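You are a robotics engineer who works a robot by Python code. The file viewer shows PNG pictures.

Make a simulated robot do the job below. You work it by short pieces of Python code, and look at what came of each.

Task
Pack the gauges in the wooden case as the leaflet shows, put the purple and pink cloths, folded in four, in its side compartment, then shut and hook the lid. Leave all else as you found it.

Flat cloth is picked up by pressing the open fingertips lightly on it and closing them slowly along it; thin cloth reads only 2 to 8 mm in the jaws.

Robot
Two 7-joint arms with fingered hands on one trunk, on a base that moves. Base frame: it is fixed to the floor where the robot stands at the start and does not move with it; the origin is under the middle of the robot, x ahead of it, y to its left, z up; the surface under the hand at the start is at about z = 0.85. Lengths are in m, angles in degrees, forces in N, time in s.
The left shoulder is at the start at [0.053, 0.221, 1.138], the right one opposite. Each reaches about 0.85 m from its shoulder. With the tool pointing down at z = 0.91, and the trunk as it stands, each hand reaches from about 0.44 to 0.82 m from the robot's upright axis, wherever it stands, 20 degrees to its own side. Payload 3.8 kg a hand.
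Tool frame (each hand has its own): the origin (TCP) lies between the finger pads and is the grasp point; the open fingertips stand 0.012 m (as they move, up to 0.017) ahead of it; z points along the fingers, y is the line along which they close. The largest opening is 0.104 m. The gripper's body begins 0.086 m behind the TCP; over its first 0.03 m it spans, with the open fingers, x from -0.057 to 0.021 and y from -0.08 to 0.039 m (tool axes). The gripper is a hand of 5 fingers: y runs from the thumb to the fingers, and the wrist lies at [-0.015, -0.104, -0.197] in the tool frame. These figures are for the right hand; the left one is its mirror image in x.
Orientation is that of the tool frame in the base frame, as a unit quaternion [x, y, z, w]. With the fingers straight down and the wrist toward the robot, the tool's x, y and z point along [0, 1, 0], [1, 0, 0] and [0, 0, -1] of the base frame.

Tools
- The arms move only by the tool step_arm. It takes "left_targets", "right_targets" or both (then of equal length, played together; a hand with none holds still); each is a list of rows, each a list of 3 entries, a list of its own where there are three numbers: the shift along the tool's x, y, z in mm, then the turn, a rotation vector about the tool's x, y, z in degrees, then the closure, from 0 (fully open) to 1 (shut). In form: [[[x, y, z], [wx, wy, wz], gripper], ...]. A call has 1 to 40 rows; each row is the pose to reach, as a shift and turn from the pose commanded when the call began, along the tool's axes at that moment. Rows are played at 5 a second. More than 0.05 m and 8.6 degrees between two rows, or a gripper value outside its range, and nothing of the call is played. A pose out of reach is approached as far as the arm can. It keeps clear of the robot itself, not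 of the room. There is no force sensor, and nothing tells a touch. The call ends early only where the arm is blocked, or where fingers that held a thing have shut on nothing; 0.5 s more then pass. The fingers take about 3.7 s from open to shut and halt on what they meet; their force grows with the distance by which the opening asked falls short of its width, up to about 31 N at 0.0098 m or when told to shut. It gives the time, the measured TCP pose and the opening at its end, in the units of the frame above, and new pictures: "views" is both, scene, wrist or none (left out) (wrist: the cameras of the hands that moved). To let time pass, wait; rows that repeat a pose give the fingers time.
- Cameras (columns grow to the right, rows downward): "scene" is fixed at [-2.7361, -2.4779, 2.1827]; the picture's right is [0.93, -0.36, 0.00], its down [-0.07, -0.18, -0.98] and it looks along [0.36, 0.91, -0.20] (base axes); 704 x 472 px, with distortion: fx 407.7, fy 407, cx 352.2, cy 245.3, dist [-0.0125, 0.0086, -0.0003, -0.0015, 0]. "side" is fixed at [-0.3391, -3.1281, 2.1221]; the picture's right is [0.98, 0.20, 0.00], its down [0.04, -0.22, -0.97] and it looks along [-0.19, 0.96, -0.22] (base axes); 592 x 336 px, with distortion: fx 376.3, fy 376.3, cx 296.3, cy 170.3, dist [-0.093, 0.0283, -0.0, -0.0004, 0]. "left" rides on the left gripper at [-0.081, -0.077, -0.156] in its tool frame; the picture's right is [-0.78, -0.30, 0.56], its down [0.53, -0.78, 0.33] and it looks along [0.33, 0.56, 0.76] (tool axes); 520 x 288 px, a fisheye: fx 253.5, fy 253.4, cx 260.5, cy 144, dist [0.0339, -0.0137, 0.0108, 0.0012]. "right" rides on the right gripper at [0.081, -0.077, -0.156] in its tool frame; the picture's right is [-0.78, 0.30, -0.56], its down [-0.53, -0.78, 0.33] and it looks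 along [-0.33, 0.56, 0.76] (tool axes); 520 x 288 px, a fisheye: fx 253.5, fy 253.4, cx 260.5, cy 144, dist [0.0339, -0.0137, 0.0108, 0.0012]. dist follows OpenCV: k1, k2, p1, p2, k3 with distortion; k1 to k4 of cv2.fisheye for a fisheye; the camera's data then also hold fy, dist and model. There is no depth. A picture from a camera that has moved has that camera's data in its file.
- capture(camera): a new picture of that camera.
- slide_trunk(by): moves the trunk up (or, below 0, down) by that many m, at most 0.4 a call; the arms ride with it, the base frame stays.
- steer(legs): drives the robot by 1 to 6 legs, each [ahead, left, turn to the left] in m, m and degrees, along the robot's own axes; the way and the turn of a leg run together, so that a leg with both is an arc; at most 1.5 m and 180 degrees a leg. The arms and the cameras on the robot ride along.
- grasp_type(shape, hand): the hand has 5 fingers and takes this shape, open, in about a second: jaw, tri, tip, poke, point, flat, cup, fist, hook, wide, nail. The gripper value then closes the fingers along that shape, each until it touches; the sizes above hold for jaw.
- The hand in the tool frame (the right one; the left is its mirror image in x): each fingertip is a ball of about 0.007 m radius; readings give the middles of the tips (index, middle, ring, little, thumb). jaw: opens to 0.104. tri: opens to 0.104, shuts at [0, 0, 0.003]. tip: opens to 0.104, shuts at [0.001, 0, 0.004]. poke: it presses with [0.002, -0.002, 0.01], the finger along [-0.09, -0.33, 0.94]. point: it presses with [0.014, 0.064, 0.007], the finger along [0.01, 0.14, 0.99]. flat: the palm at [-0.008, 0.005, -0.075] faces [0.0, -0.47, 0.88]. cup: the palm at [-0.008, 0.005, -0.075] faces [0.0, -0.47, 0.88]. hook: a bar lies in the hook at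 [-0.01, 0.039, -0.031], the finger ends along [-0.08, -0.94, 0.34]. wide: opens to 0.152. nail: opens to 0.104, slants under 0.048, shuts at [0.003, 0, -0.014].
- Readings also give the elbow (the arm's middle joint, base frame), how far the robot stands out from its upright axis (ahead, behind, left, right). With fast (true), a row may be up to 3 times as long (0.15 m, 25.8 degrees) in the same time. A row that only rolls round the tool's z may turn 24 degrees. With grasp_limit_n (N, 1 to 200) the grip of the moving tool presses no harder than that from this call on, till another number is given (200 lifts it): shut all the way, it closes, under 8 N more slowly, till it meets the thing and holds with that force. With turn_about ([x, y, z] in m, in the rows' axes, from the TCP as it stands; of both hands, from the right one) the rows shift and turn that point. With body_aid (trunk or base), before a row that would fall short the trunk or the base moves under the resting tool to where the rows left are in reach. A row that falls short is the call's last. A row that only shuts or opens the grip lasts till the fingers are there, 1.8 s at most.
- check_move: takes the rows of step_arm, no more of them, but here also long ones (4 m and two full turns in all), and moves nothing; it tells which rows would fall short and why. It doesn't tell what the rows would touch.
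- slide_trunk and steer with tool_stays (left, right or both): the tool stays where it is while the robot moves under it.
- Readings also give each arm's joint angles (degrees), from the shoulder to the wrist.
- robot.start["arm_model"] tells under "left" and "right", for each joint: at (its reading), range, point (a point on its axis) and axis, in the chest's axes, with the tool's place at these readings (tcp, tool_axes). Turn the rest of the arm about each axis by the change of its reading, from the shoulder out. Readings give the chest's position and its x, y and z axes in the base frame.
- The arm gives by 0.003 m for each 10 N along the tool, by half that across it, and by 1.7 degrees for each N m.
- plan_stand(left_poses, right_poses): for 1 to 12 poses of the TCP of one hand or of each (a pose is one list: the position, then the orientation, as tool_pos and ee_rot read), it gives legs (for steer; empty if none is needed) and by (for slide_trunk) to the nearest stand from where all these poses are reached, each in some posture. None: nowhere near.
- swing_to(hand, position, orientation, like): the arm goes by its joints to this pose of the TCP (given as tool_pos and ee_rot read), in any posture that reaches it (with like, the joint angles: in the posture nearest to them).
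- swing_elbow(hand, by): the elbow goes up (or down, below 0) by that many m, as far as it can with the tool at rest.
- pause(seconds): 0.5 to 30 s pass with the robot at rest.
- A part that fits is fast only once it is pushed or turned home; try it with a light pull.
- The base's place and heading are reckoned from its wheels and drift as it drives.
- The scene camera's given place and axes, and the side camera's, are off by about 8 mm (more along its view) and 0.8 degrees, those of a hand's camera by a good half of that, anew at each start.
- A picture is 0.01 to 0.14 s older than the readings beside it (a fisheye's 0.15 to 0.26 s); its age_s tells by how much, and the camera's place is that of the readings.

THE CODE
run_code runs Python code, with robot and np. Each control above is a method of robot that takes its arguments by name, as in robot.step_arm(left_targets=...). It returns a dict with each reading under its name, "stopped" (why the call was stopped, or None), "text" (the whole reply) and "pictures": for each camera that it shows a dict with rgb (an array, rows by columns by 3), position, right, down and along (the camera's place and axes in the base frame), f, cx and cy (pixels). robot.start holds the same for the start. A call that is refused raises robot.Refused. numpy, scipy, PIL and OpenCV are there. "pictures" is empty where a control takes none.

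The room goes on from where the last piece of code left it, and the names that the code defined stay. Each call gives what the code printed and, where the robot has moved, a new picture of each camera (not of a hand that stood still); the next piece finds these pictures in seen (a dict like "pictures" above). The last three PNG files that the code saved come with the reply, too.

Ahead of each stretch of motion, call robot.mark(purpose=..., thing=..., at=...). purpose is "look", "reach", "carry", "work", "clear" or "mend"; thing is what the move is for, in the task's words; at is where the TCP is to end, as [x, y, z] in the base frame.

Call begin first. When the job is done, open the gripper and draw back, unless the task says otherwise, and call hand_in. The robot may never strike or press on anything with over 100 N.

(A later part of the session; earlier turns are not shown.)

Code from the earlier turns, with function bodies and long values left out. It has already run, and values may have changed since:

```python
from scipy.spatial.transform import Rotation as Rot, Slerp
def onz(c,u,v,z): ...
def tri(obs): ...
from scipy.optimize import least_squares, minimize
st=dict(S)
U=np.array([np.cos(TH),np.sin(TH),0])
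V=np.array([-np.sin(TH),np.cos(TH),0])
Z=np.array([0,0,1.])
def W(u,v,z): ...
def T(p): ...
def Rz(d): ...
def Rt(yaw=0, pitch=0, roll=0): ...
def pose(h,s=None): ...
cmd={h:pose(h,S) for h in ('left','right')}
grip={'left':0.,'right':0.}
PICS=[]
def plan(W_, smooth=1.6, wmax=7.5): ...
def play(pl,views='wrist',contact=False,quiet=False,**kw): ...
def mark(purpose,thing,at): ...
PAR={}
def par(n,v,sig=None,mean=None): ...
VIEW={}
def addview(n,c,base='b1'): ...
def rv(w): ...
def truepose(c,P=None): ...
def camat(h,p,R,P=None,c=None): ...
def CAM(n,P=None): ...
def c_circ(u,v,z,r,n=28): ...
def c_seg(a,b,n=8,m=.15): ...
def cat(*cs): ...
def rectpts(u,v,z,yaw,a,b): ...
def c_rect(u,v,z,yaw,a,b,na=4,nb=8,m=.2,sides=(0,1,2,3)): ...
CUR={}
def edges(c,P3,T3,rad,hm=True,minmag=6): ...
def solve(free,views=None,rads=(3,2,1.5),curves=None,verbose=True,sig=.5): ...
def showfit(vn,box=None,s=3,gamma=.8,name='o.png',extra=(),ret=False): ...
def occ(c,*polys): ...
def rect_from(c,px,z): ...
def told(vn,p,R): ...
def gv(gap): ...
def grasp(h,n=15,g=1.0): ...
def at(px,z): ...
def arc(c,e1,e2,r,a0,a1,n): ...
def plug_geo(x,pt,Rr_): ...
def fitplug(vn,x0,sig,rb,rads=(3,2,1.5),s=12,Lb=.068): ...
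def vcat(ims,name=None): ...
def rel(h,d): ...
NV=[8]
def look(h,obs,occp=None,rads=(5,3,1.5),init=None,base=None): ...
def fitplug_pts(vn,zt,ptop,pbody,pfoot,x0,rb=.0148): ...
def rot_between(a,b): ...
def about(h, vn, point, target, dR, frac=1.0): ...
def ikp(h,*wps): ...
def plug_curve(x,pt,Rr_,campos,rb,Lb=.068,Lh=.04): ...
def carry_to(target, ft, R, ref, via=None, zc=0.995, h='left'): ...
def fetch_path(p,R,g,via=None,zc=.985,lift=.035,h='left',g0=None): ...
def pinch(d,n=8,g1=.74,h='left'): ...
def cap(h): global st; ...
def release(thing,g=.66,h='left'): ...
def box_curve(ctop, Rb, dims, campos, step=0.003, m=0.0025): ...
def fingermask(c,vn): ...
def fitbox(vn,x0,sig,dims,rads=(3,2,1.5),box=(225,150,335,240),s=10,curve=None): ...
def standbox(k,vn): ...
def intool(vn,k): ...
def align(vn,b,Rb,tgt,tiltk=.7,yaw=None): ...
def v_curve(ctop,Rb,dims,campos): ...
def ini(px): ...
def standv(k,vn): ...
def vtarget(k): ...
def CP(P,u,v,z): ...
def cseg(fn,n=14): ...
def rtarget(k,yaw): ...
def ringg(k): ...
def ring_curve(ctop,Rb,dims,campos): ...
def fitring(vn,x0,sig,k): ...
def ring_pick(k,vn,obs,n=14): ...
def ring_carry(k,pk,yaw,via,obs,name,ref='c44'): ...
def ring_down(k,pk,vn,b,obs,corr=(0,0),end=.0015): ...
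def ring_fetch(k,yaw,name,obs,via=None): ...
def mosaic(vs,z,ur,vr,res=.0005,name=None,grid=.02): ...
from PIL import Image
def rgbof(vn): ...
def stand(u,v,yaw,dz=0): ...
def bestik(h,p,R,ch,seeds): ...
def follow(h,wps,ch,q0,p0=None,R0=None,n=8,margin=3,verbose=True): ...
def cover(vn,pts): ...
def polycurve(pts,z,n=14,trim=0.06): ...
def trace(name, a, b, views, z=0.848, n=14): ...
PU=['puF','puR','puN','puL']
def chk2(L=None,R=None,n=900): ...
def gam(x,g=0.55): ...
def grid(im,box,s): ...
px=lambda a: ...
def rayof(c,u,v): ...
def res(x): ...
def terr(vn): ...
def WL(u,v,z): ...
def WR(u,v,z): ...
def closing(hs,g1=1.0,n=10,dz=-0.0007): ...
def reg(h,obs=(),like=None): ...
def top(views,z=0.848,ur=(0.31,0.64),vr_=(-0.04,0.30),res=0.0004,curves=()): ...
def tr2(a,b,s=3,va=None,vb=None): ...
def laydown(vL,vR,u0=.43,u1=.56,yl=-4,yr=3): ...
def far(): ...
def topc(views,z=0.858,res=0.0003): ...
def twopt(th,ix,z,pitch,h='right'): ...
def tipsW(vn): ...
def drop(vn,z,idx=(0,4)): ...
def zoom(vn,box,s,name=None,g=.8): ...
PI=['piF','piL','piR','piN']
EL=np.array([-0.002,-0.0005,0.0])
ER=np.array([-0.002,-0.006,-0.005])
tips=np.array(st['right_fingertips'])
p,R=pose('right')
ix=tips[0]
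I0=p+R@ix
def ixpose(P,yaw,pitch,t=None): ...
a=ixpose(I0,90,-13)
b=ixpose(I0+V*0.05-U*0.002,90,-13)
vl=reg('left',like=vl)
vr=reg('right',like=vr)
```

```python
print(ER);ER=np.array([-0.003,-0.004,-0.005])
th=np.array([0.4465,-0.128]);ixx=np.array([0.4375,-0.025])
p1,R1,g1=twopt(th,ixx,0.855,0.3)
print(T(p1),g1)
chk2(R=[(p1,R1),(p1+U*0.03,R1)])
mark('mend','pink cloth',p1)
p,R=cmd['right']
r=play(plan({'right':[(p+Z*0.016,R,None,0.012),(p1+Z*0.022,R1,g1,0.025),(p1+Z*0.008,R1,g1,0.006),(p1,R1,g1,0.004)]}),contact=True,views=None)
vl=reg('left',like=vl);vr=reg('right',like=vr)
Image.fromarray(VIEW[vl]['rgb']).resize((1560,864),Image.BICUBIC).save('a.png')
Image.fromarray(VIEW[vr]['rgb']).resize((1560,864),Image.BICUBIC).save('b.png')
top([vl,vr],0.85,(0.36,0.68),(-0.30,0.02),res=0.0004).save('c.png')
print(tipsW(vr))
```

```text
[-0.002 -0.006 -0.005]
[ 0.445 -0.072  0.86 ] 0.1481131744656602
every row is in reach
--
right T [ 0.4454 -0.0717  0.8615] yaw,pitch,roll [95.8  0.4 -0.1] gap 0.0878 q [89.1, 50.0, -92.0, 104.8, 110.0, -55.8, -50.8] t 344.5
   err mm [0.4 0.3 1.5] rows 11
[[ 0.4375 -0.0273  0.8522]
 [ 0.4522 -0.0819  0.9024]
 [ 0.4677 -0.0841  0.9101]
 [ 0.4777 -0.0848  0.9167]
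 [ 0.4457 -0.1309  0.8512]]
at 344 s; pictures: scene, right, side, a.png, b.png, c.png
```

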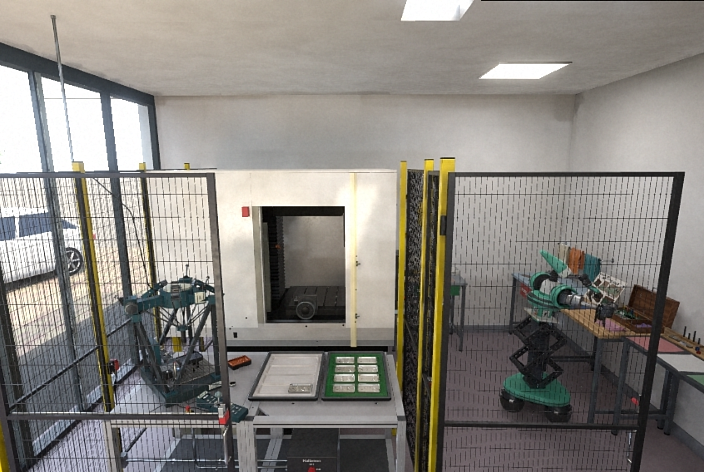

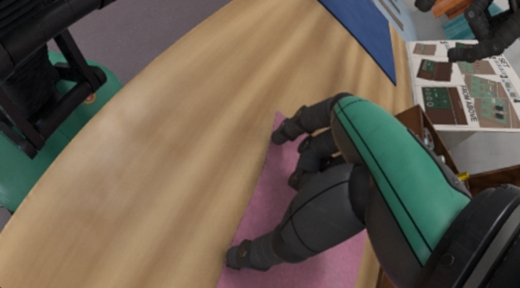

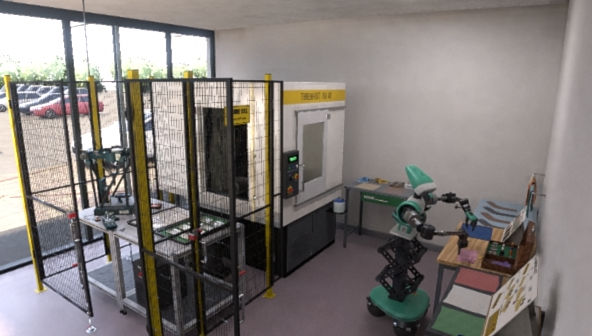

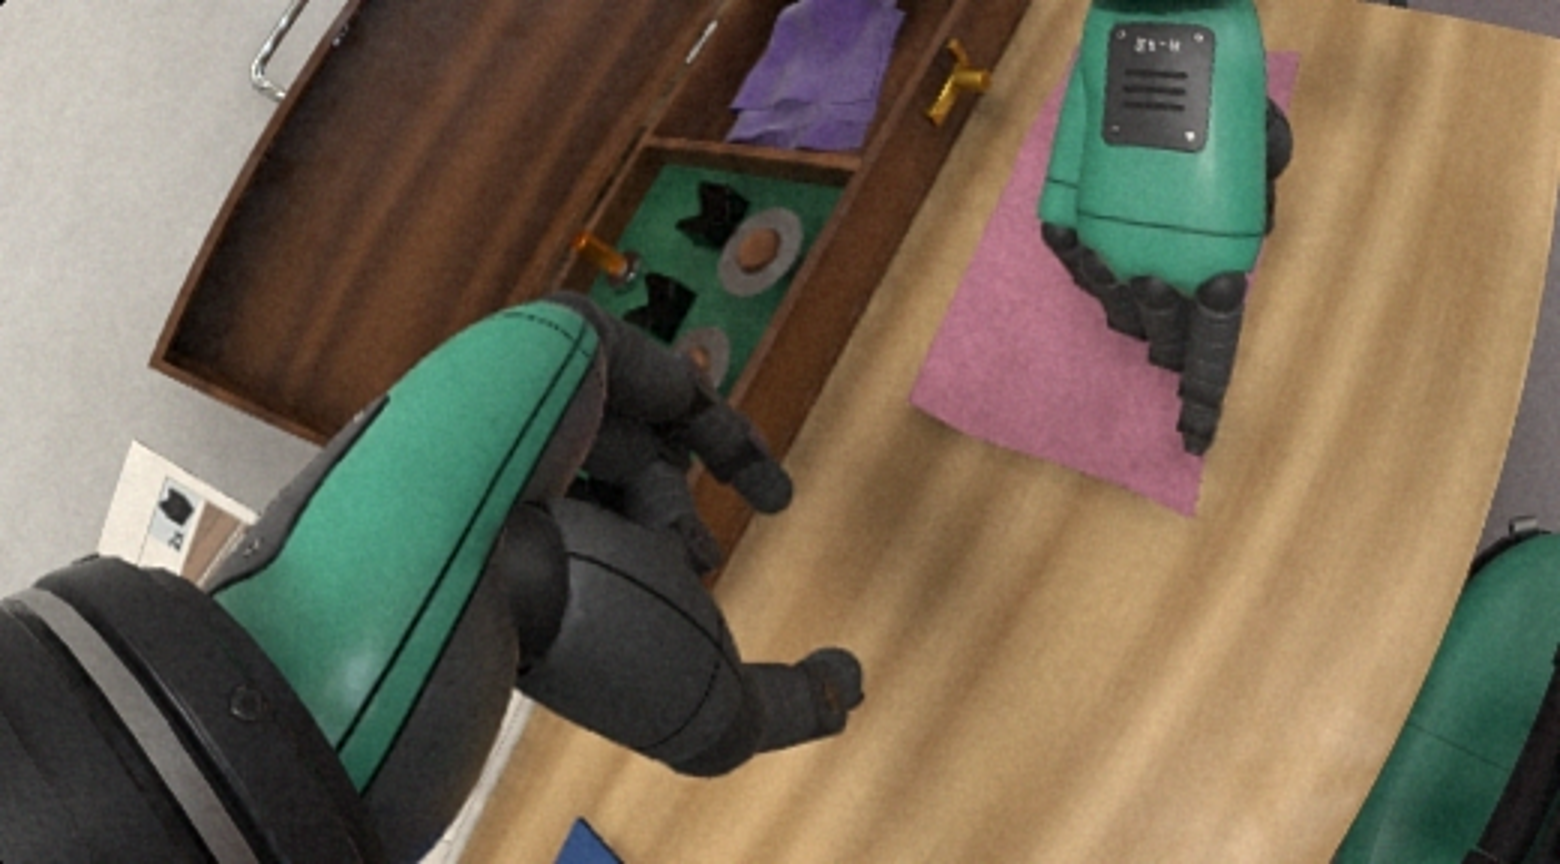

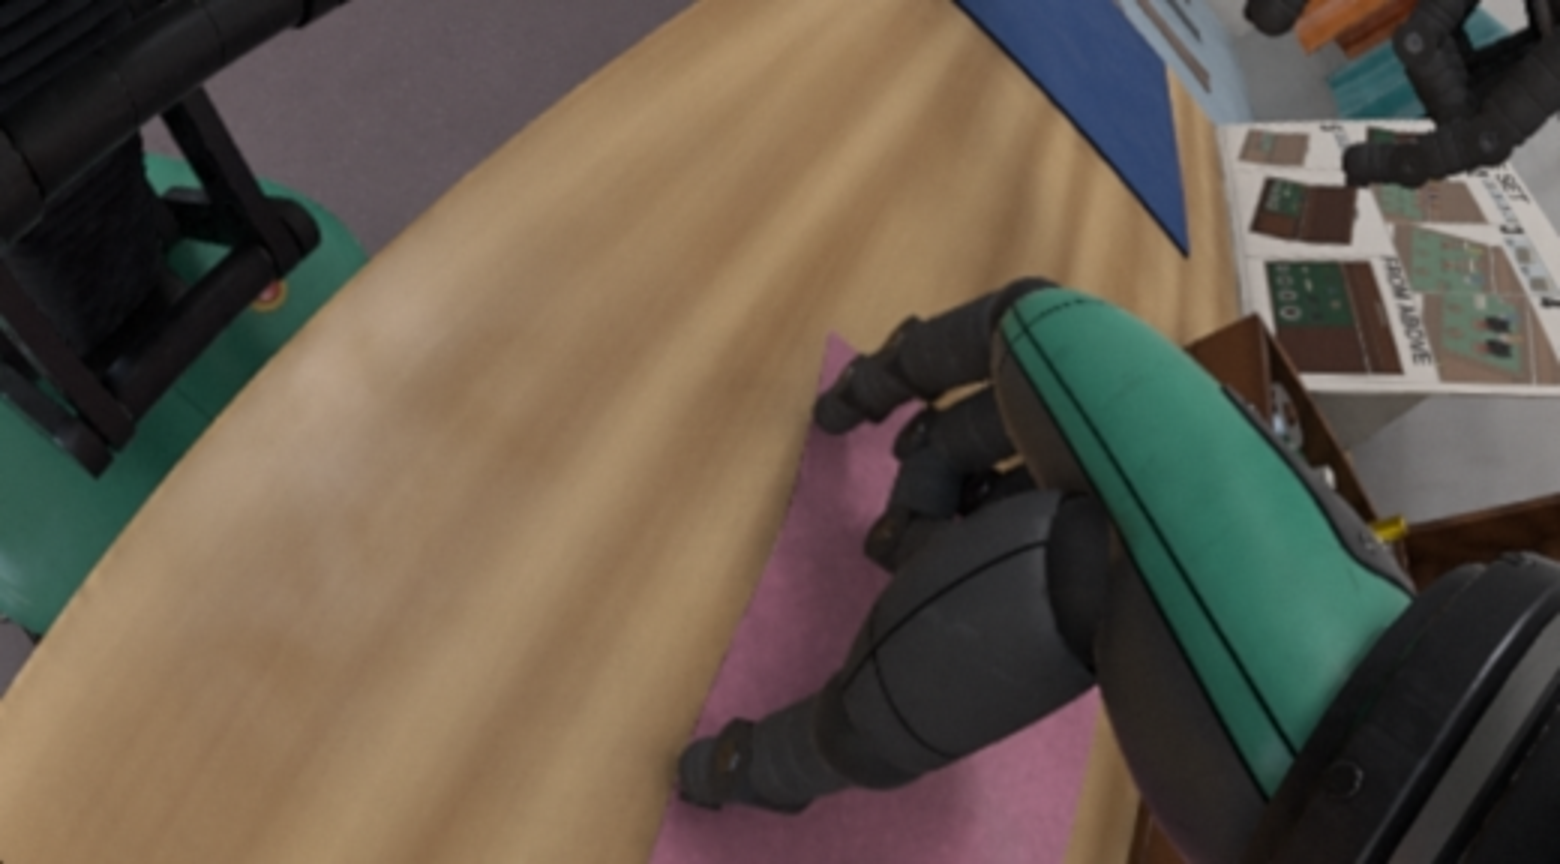

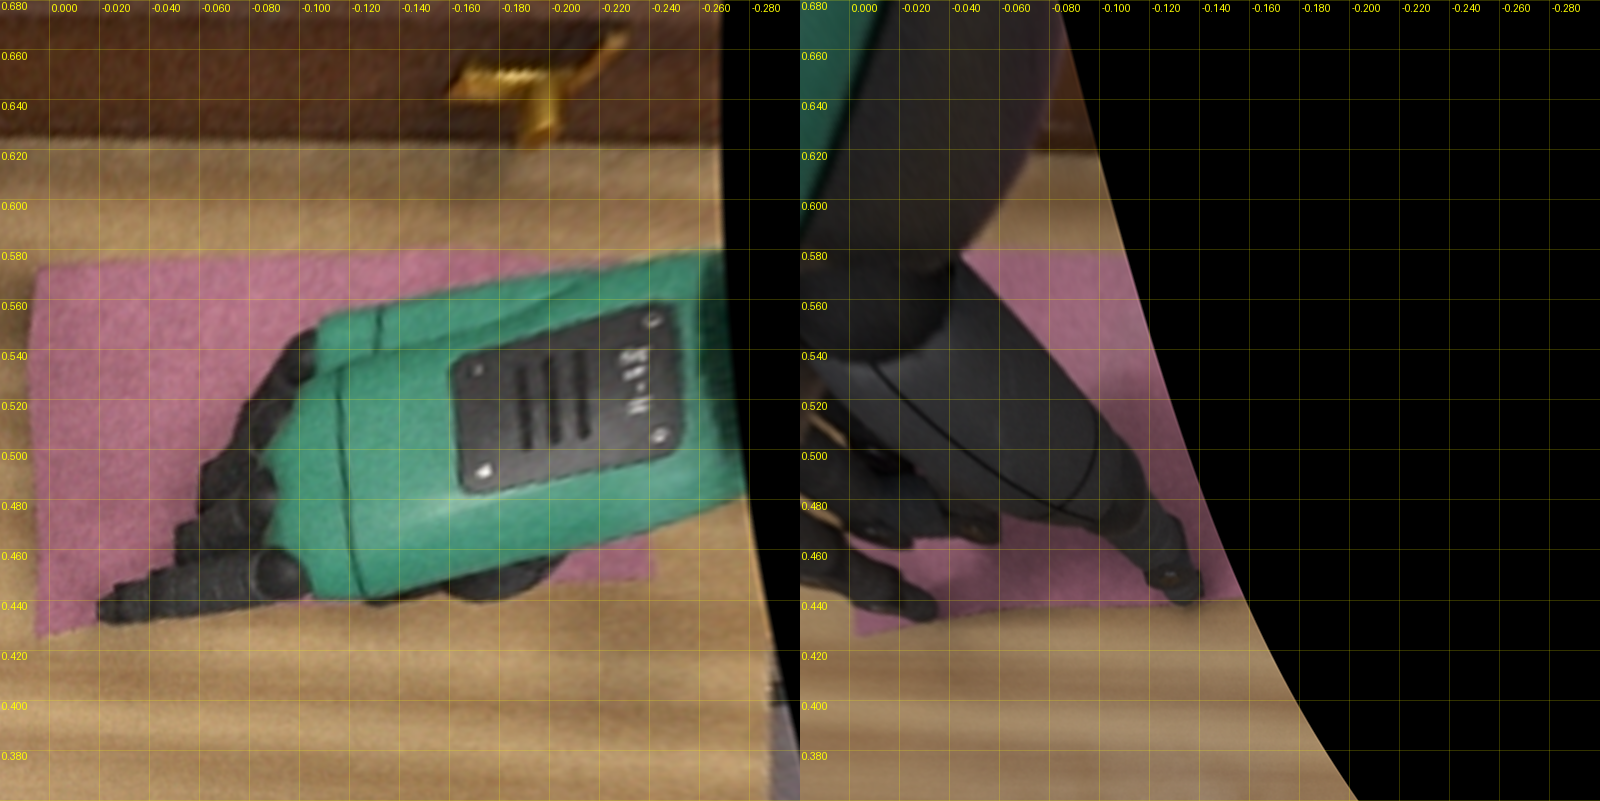

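```python
VPK0=vl
p2,R2,g2=twopt(th+[0.023,0.002],ixx+[0.029,0.002],0.855,0.3)
mark('work','pink cloth',p2)
r=play(plan({'right':[(p2,R2,None,0.004)]}),contact=True,views=None)
vl=reg('left',like=vl);vr=reg('right',like=vr)
Image.fromarray(VIEW[vl]['rgb']).resize((1560,864),Image.BICUBIC).save('a.png')
Image.fromarray(VIEW[vr]['rgb']).resize((1560,864),Image.BICUBIC).save('b.png')
top([vl,vr],0.85,(0.36,0.68),(-0.30,0.02),res=0.0004).save('c.png')
print(tipsW(vr))
```

```text
right T [ 0.4708 -0.0694  0.8629] yaw,pitch,roll [92.8  0.2 -0.1] gap 0.0594 q [90.0, 47.1, -92.6, 99.5, 110.7, -55.4, -50.2] t 346.7
   err mm [-0.2  0.6  2.9] rows 9
[[ 0.4652 -0.0388  0.8537]
 [ 0.4767 -0.08    0.9104]
 [ 0.4924 -0.0817  0.9185]
 [ 0.5035 -0.0829  0.9242]
 [ 0.4669 -0.1111  0.8524]]
at 347 s; pictures: scene, right, side, a.png, b.png, c.png
```

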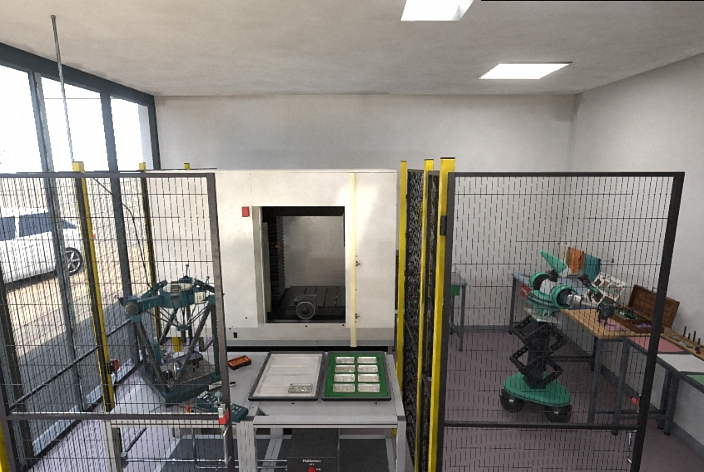

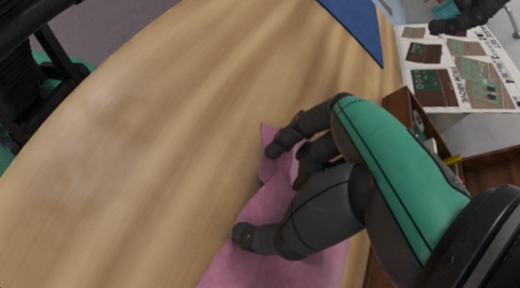

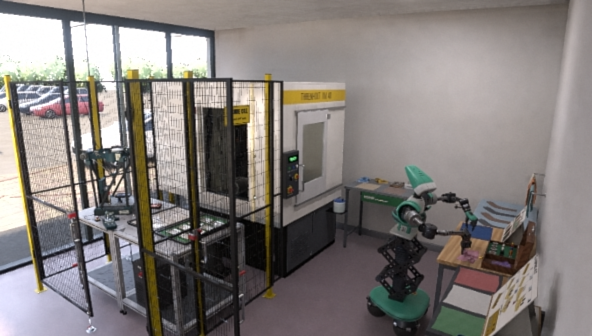

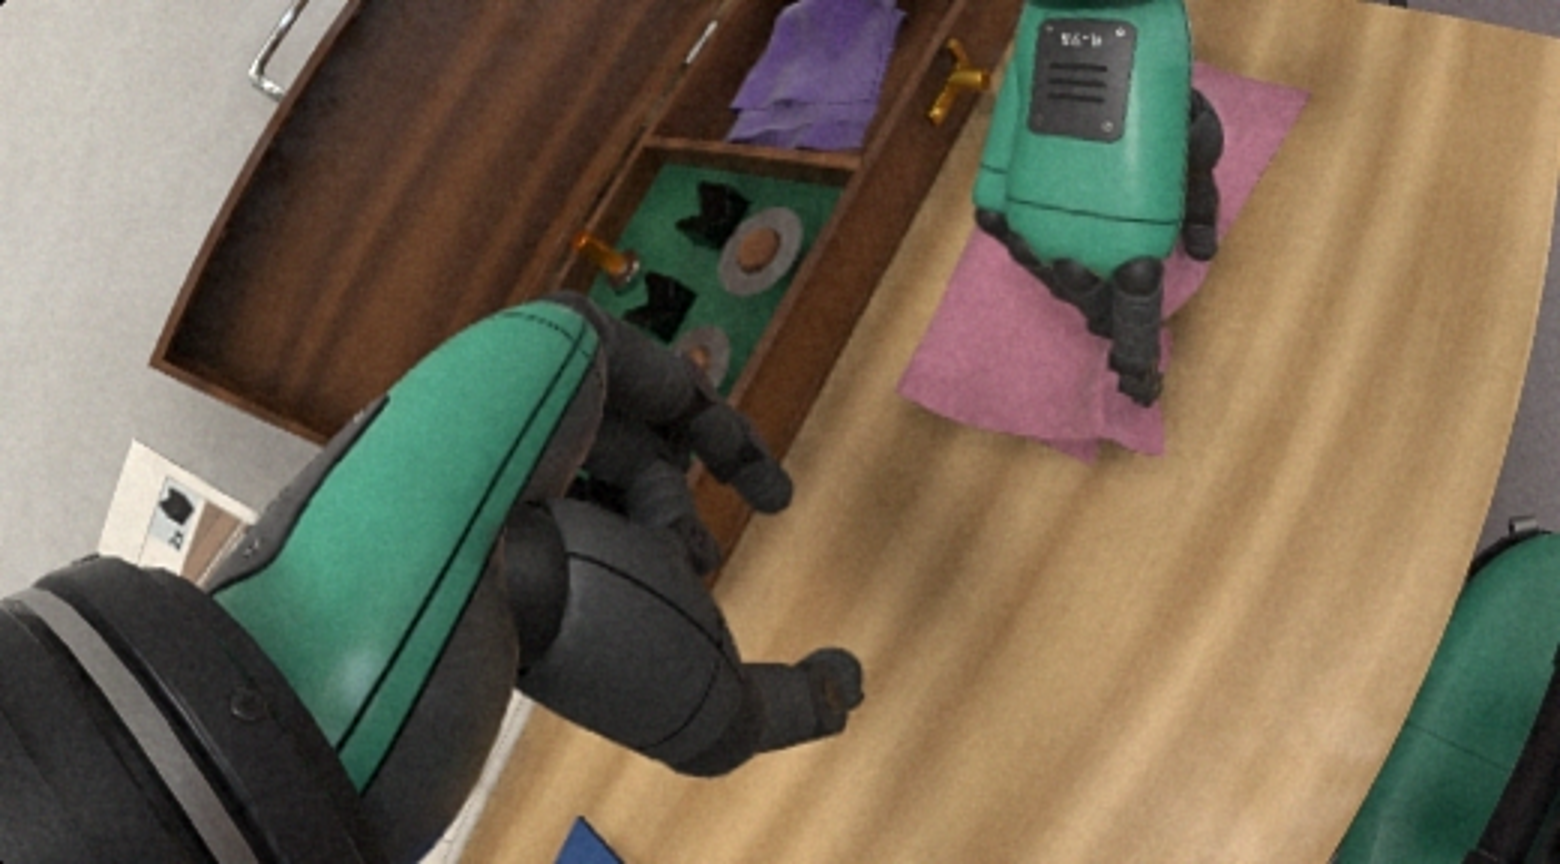

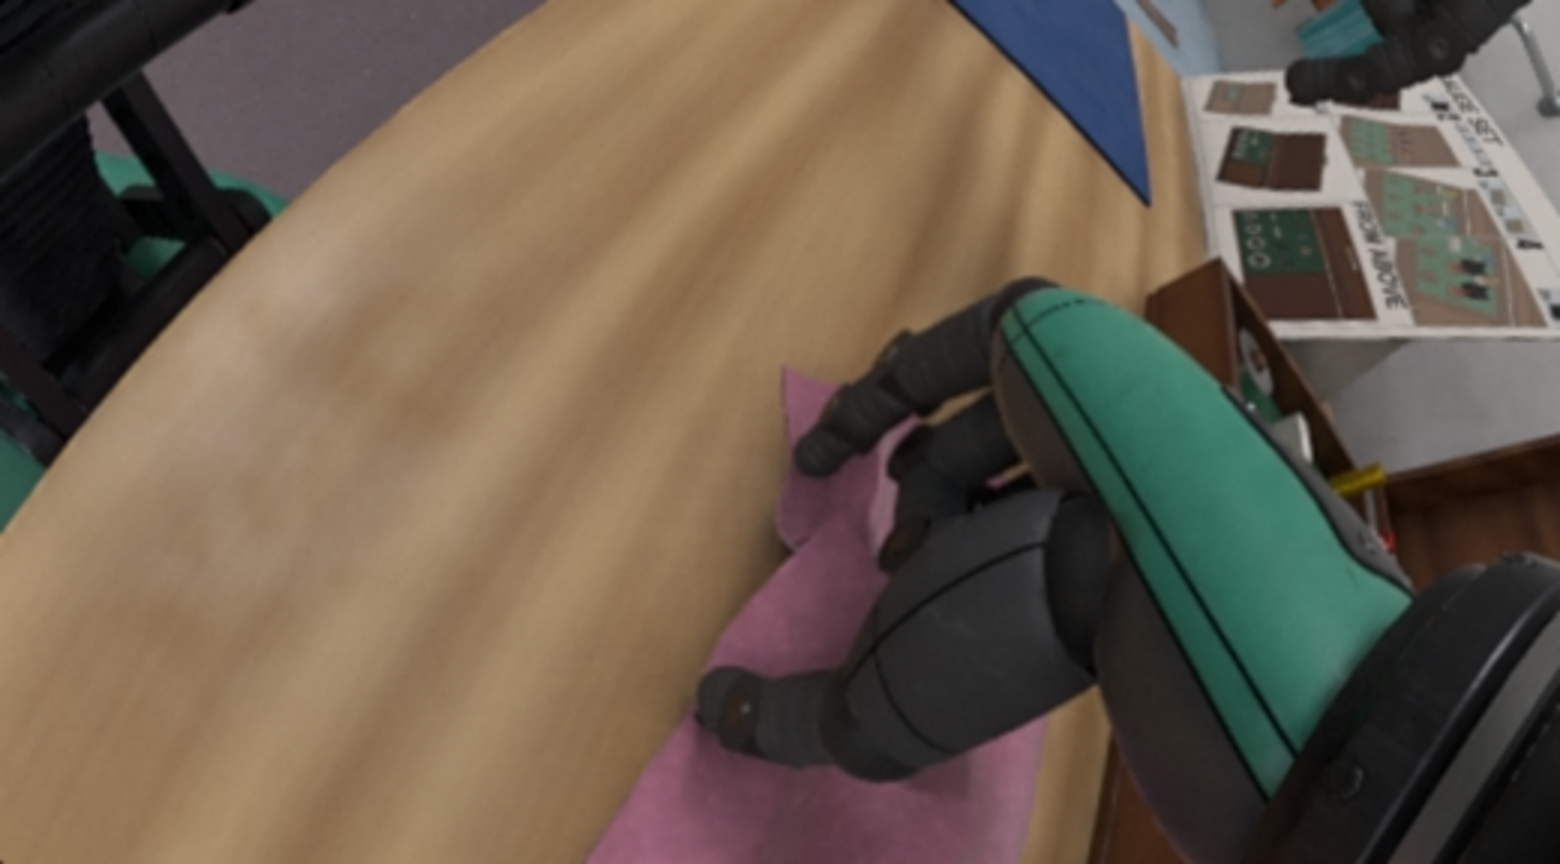

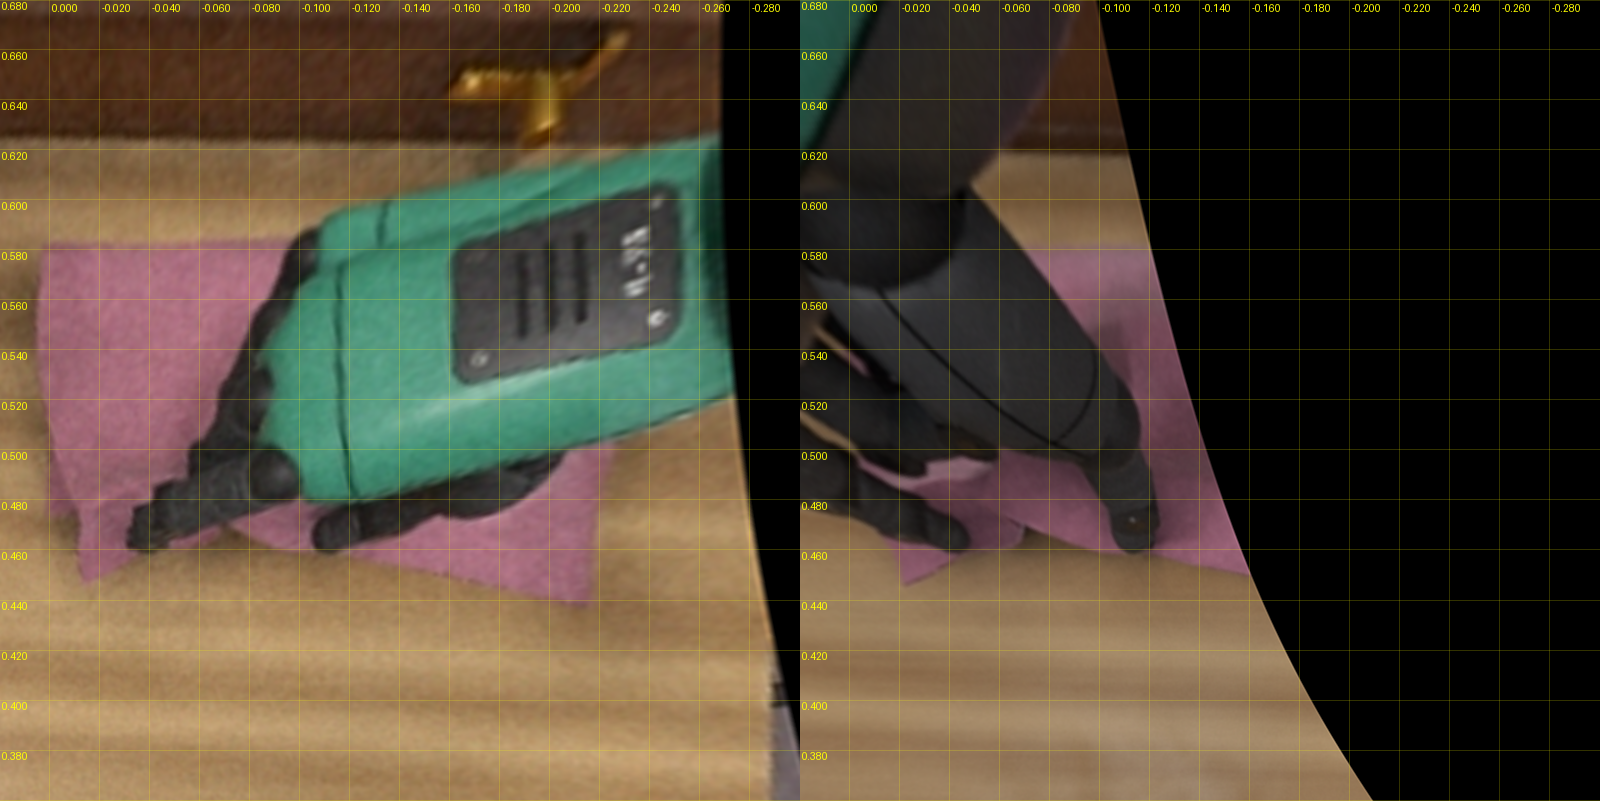

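```python
zoom(vl,(285,95,405,165),12,'a.png');zoom(vl,(380,5,445,110),9,'b.png');zoom(vr,(190,105,365,288),6,'c.png')
print(robot.pause.__doc__)
r=robot.capture(camera='right');print(r['text'][:2500])
```

```text
None
taken
at 347 s; pictures: a.png, b.png, c.png
```

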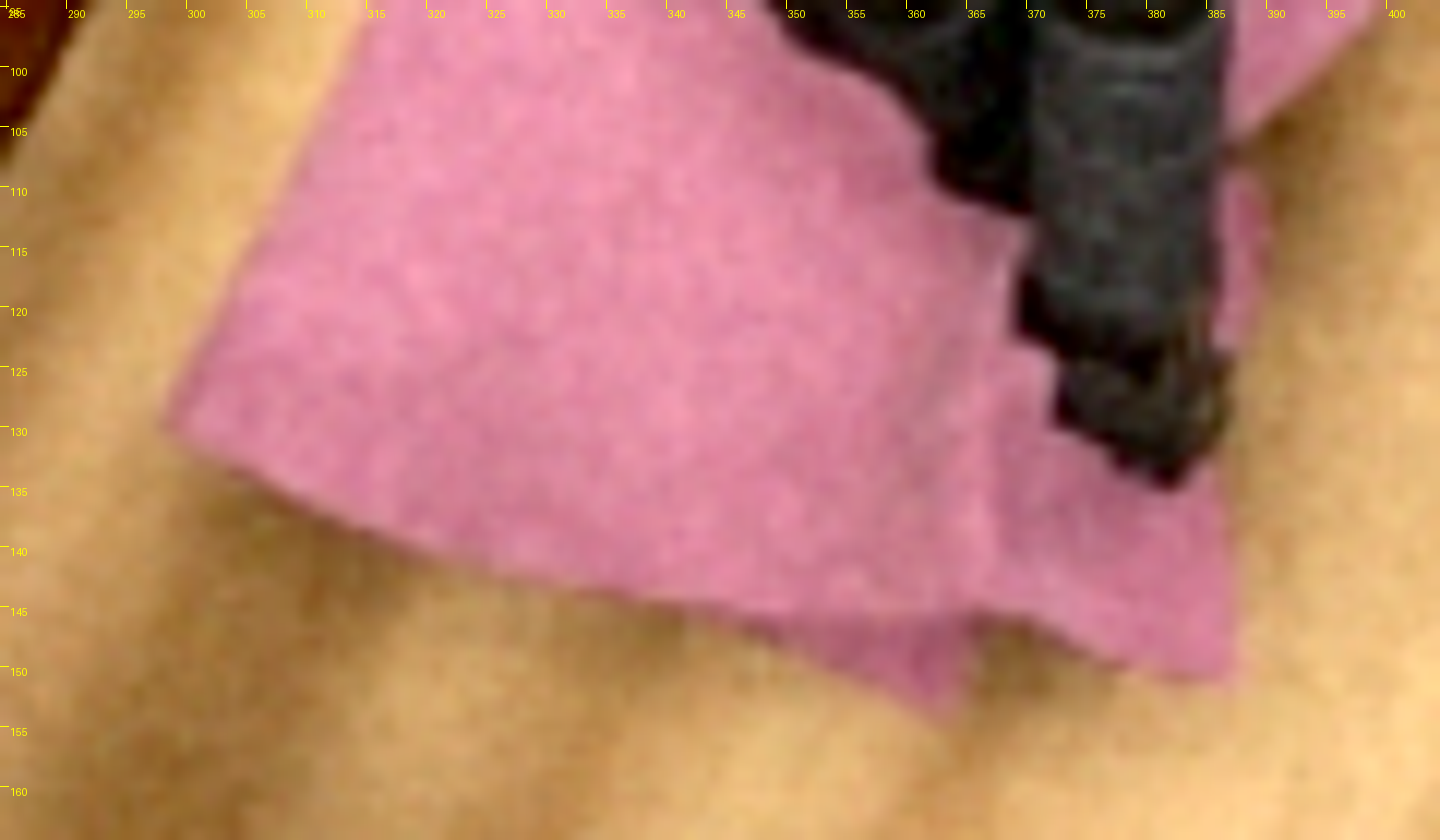

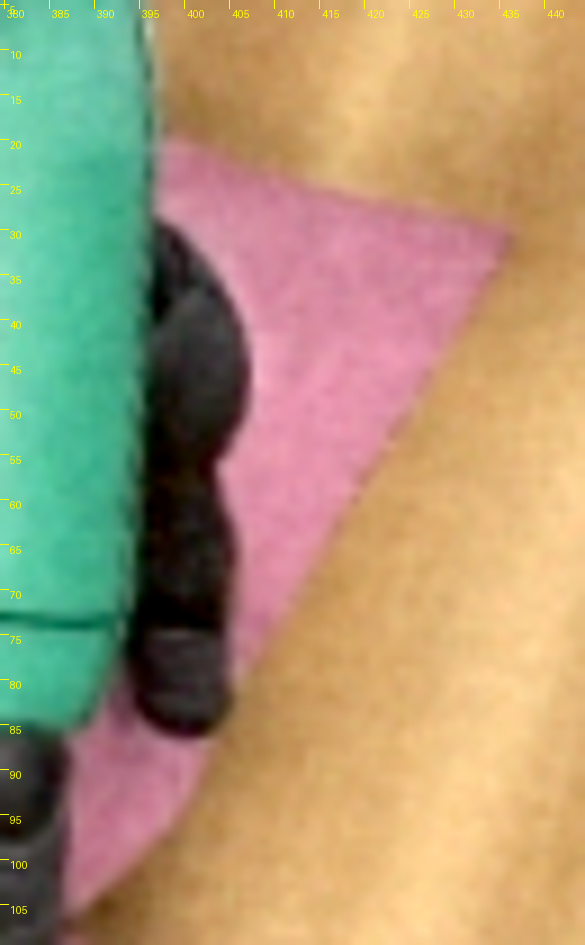

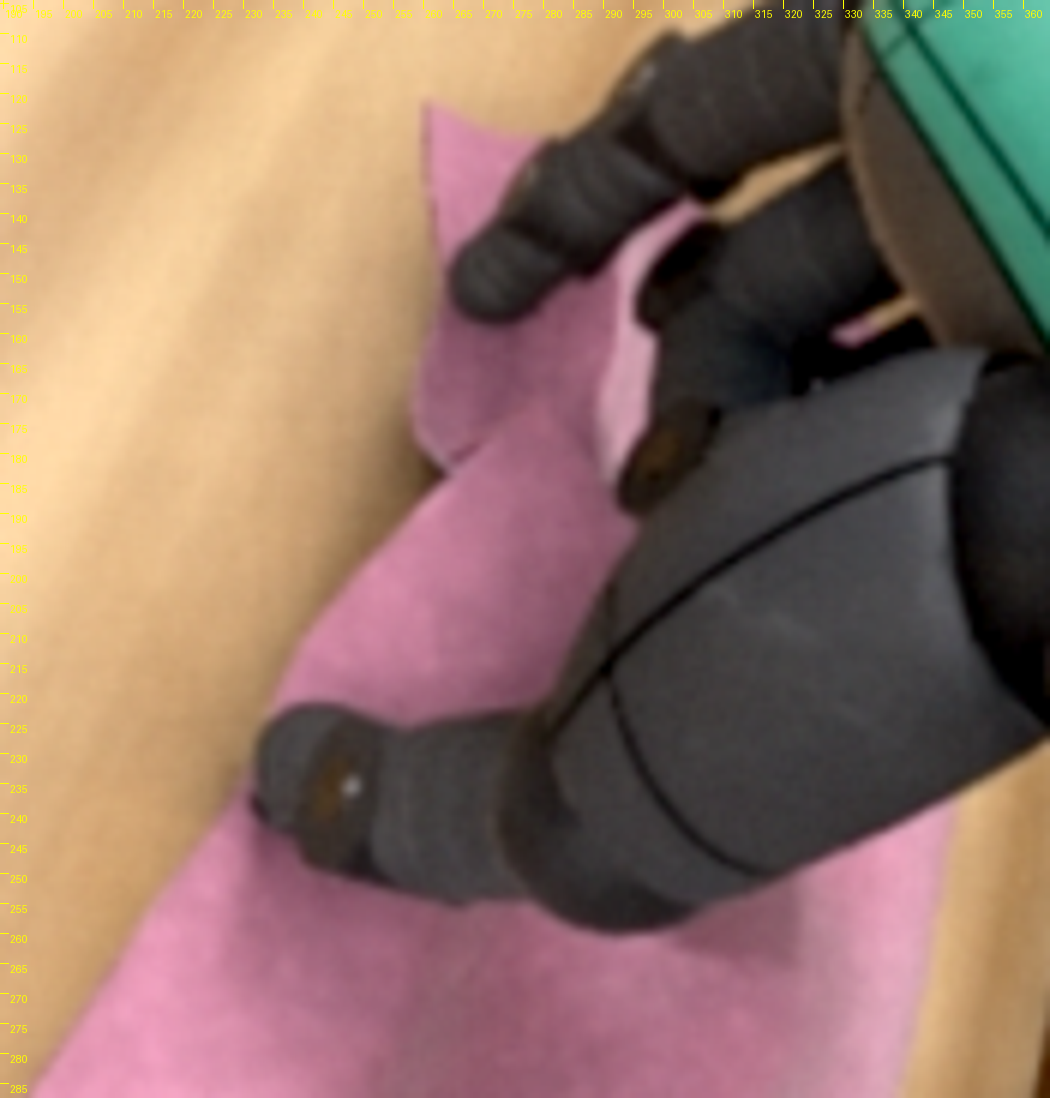

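```python
zoom('c132',(390,5,445,125),8,'a.png');zoom('c133',(120,50,290,288),5,'b.png')
print(NV)
```

```text
[139]
at 347 s; pictures: a.png, b.png
```

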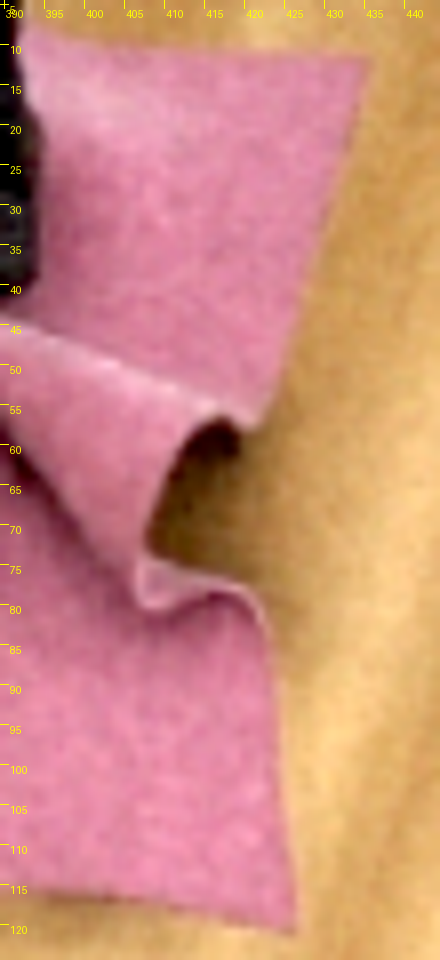

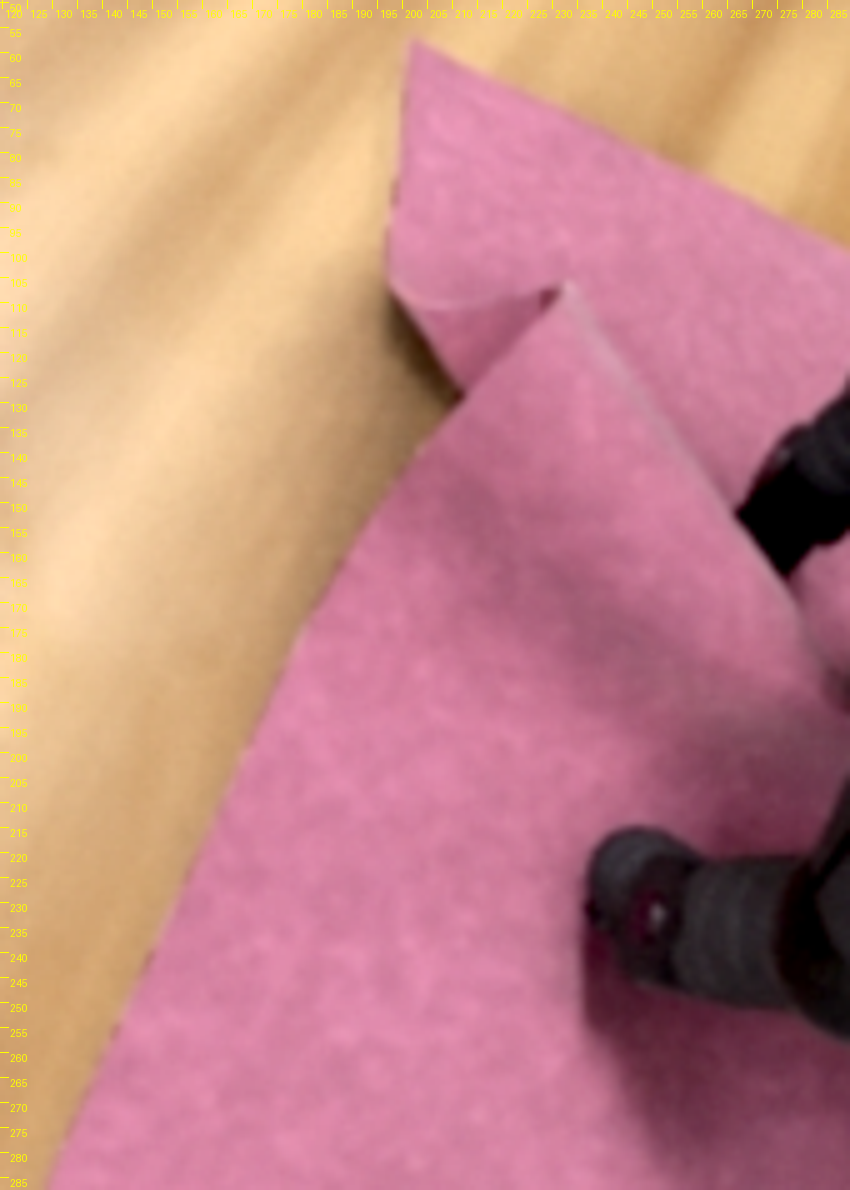

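```python
cl_,cr_=CAM('c132'),CAM('c133')
cur_r=np.array([(202.5,57.5),(199.5,82),(197.3,100),(198,106),(201,109.5),(207,111),(218,110),(228,108),(233,106),(222,118),(211,130),(200,143),(190,158),(180,175),(168,200),(150,240),(130,285)],float)
cur_l=np.array([(426.5,121),(424.5,100),(422.5,84),(420.5,79.5),(417,78.3),(412,80),(408,80.7),(406.3,79),(407.3,73),(409.5,65),(413,58.5),(416.5,56.5),(420,58),(421.5,57.5),(424,49),(429,32),(435.5,12)],float)
def dens(c,n=400):
    s=np.r_[0,np.cumsum(np.linalg.norm(np.diff(c,axis=0),axis=1))];t=np.linspace(0,s[-1],n);return np.c_[np.interp(t,s,c[:,0]),np.interp(t,s,c[:,1])]
for a,b in [((426.5,121),(202.5,57.5)),((421,80),(198,106)),((406.3,79),(233,106))]:
    p,e=tri([(cl_,*a),(cr_,*b)]);print(T(p),e)
D=dens(cur_r)
for a in cur_l:
    best_=[]
    for j,b in enumerate(D):
        p,e=tri([(cl_,*a),(cr_,*b)]);best_.append((np.abs(np.array(e)).sum(),j,T(p)))
    best_.sort(key=lambda x:x[0]);print(a,np.round(D[best_[0][1]]),round(best_[0][0],2),best_[0][2])
print(T(tri([(CAM(vl),387.5,151.5),(CAM(vr),260.5,121.5)])[0]),T(onz(CAM(vl),363,154.5,.848)),T(onz(CAM(vl),298.5,130,.849)),T(onz(CAM(vl),436,30.5,.848)))
```

```text
[ 0.4164 -0.0698  0.8452] [array([-0.8, -0.2]), array([-1.1, -0.5])]
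[ 0.4371 -0.1207  0.8535] [array([0.9, 0.2]), array([1.5, 0.7])]
[ 0.4563 -0.1107  0.8635] [array([-0.7, -0.3]), array([-1.3, -0.5])]
[426.5 121. ] [202.  58.] 2.6 [ 0.4164 -0.0698  0.8452]
[424.5 100. ] [200.  79.] 0.0 [ 0.426  -0.0951  0.8497]
[422.5  84. ] [198. 104.] 0.0 [ 0.4354 -0.1173  0.8499]
[420.5  79.5] [159. 221.] 0.0 [ 0.4657 -0.1894  0.7429]
[417.   78.3] [186. 164.] 0.0 [ 0.455  -0.1473  0.8121]
[412.  80.] [207. 135.] 0.0 [ 0.4549 -0.1276  0.8364]
[408.   80.7] [220. 120.] 0.0 [ 0.4565 -0.1174  0.8489]
[406.3  79. ] [227. 112.] 0.0 [ 0.4568 -0.1139  0.8581]
[407.3  73. ] [231. 107.] 0.0 [ 0.455  -0.1166  0.8689]
[409.5  65. ] [230. 109.] 0.0 [ 0.4534 -0.1244  0.8765]
[413.   58.5] [224. 116.] 0.1 [ 0.4511 -0.134   0.8788]
[416.5  56.5] [212. 129.] 0.0 [ 0.4493 -0.143   0.8723]
[420.  58.] [194. 152.] 0.0 [ 0.4489 -0.1546  0.8548]
[421.5  57.5] [208. 111.] 0.0 [ 0.4405 -0.138   0.8791]
[424.  49.] [180. 174.] 0.0 [ 0.4476 -0.1729  0.8531]
[429.  32.] [157. 224.] 0.0 [ 0.448  -0.2081  0.8514]
[435.5  12. ] [199.  82.] 0.1 [ 0.4249 -0.1677  0.9329]
[ 0.4485 -0.0153  0.8429] [0.4751 0.0011 0.848 ] [0.582  0.0022 0.849 ] [ 0.4387 -0.2165  0.848 ]
at 347 s; pictures: none, as the robot has not moved
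```

```python
TT={}
for c in PICS:
    t=np.array(c['tips'])
    if t[1][2]<-0.025: TT[round(t[0][1]-t[4][1],3)]=(c['hand'],t[0],t[4])
for k in sorted(TT): print(k,TT[k])
print(EL,terr(vl),terr(vr))
def two3(h,th,ix,lean=0,E=None):
    # pose that puts thumb and index ball centres at true table points th, ix; lean = roll
    th=np.array(th,float);ix=np.array(ix,float);L=np.linalg.norm(ix-th)
    ks=sorted(TT);ti=np.array([[np.interp(L,ks,[TT[k][1][a]*(1 if a or TT[k][0]==h else -1) for k in ks]) for a in range(3)],[np.interp(L,ks,[TT[k][2][a]*(1 if a or TT[k][0]==h else -1) for k in ks]) for a in range(3)]])
    ti[:,1]+=np.array([.5,-.5])*(L-(ti[0,1]-ti[1,1]))
    d=W(*ix)-W(*th);dt=ix-th;y0=np.degrees(np.arctan2(dt[1],dt[0]))
    f=lambda x:Rt(x[0],0,0)@Rot.from_euler('y',lean,degrees=True).as_matrix()@Rot.from_euler('x',-x[1],degrees=True).as_matrix()
    s=least_squares(lambda x:(f(x)@(ti[0]-ti[1])-d)*1000,[y0,0]);R=f(s.x)
    E=(EL if h=='left' else ER) if E is None else E
    p=W(*(ix-E))-R@ti[0]
    if h=='right': R=Rz(0.95)@R
    return p,R,gv(L-0.0145)
A=two3('left',(0.479,-0.017,0.860),(0.595,-0.028,0.857),-28);B=two3('left',(0.545,-0.023,0.859),(0.595,-0.028,0.857),-28)
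print(T(A[0]),A[2],T(B[0]),B[2])
chk2(L=[(A[0]+Z*.05+V*.02,A[1]),A[:2],B[:2]])
print(ikp('left',(A[0]+Z*.05+V*.02,A[1]),A[:2],B[:2]))
```

```text
0.008 ('right', array([0.0002, 0.0035, 0.0048]), array([ 0.    , -0.0047,  0.0029]))
0.01 ('left', array([-0.0017,  0.0063,  0.0032]), array([-0.0003, -0.0032,  0.001 ]))
0.014 ('right', array([ 0.0025, -0.0007,  0.003 ]), array([-0.0005, -0.0151,  0.0027]))
0.015 ('left', array([-0.0005,  0.0072,  0.0026]), array([-0.002 , -0.0079,  0.0028]))
0.021 ('right', array([ 0.0024,  0.0094, -0.0003]), array([ 0.0011, -0.0115, -0.0001]))
0.022 ('left', array([-0.0012,  0.0094,  0.0036]), array([ 0.    , -0.0124,  0.003 ]))
0.024 ('left', array([-0.0013,  0.0103,  0.0038]), array([-0.0015, -0.014 ,  0.0039]))
0.025 ('left', array([-0.0012,  0.0119,  0.0044]), array([-0.0003, -0.0133,  0.0034]))
0.026 ('left', array([-0.001 ,  0.0123,  0.0042]), array([ 0.0001, -0.0132,  0.0031]))
0.038 ('right', array([-0.0006,  0.0188,  0.0039]), array([ 0.0003, -0.0191,  0.0034]))
0.039 ('left', array([-0.0012,  0.0184,  0.0031]), array([ 0.0003, -0.0208,  0.0034]))
0.04 ('left', array([-0.001 ,  0.0172,  0.0007]), array([ 0.0004, -0.0231,  0.0014]))
0.044 ('right', array([-0.0002,  0.0217,  0.0026]), array([ 0.0002, -0.0222,  0.003 ]))
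0.046 ('left', array([-0.0004,  0.0218,  0.0032]), array([ 0.0002, -0.0244,  0.0036]))
0.047 ('right', array([-0.0005,  0.0232,  0.0038]), array([ 0.0008, -0.0239,  0.003 ]))
0.048 ('right', array([0.0001, 0.0229, 0.0032]), array([-0.0005, -0.0255,  0.0024]))
0.05 ('right', array([-0.0003,  0.025 ,  0.0041]), array([-0.0005, -0.0255,  0.0024]))
0.051 ('left', array([-0.0001,  0.0248,  0.0041]), array([ 0.0006, -0.0261,  0.0029]))
0.052 ('left', array([-0.0006,  0.0244,  0.0039]), array([-0.0003, -0.0274,  0.0025]))
0.053 ('left', array([-0.0006,  0.0244,  0.0039]), array([-0.0011, -0.0281,  0.0027]))
0.054 ('left', array([-0.0003,  0.027 ,  0.0042]), array([ 0.    , -0.0275,  0.0028]))
0.056 ('left', array([0.0002, 0.0284, 0.0038]), array([ 0.0004, -0.0278,  0.0031]))
0.058 ('left', array([0.0002, 0.0284, 0.0038]), array([-0.0002, -0.0292,  0.0031]))
0.059 ('right', array([0.0007, 0.0271, 0.0042]), array([-0.0001, -0.0319,  0.0023]))
0.062 ('right', array([-0.0002,  0.0299,  0.0039]), array([ 0.0002, -0.0316,  0.0037]))
0.064 ('left', array([-0.0001,  0.0317,  0.0045]), array([ 0.0001, -0.0324,  0.0034]))
0.065 ('left', array([0.    , 0.032 , 0.0049]), array([ 0.0008, -0.0329,  0.002 ]))
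0.066 ('right', array([0.0007, 0.0328, 0.0045]), array([ 0.0003, -0.0332,  0.0033]))
0.067 ('right', array([0.0001, 0.0333, 0.0042]), array([ 0.0001, -0.0337,  0.0033]))
0.072 ('right', array([0.0006, 0.0369, 0.0033]), array([ 0.0012, -0.0354,  0.0032]))
0.074 ('left', array([0.0001, 0.0364, 0.0039]), array([-0.0001, -0.0374,  0.0032]))
0.079 ('right', array([0.0004, 0.0393, 0.0038]), array([ 0.0003, -0.0396,  0.0039]))
0.08 ('left', array([0.0003, 0.0386, 0.0041]), array([-0.0002, -0.0414,  0.0028]))
0.085 ('right', array([0.0001, 0.0378, 0.004 ]), array([ 0.0001, -0.0477,  0.0031]))
0.086 ('right', array([-0.0001,  0.0428,  0.0039]), array([-0.0008, -0.0432,  0.0023]))
0.087 ('left', array([-0.0005,  0.043 ,  0.0041]), array([-0.0003, -0.044 ,  0.003 ]))
0.091 ('left', array([-0.0001,  0.0452,  0.0037]), array([ 0.0007, -0.0462,  0.0022]))
0.096 ('left', array([-0.0001,  0.0461,  0.0054]), array([ 0.0008, -0.0498,  0.0029]))
0.098 ('right', array([0.0002, 0.0483, 0.0035]), array([-0.0004, -0.0497,  0.0025]))
0.104 ('right', array([-0.0003,  0.0508,  0.0038]), array([ 0.0003, -0.0531,  0.0025]))
0.109 ('left', array([-0.0014,  0.0538,  0.0036]), array([-0.001 , -0.0553,  0.0033]))
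[-0.002  -0.0005  0.    ] [-0.0017  0.0011  0.0001] [-0.0038 -0.0063 -0.0066]
[ 0.54   -0.0194  0.861 ] 0.0 [ 0.5725 -0.0238  0.8611] 0.6491258446792101
every row is in reach
--
rows 10 worst 0.0 q [ 75.  34. -79.  96.  49. -50.  73.]
1.8830166689390377e-05
at 347 s; pictures: scene, side
```

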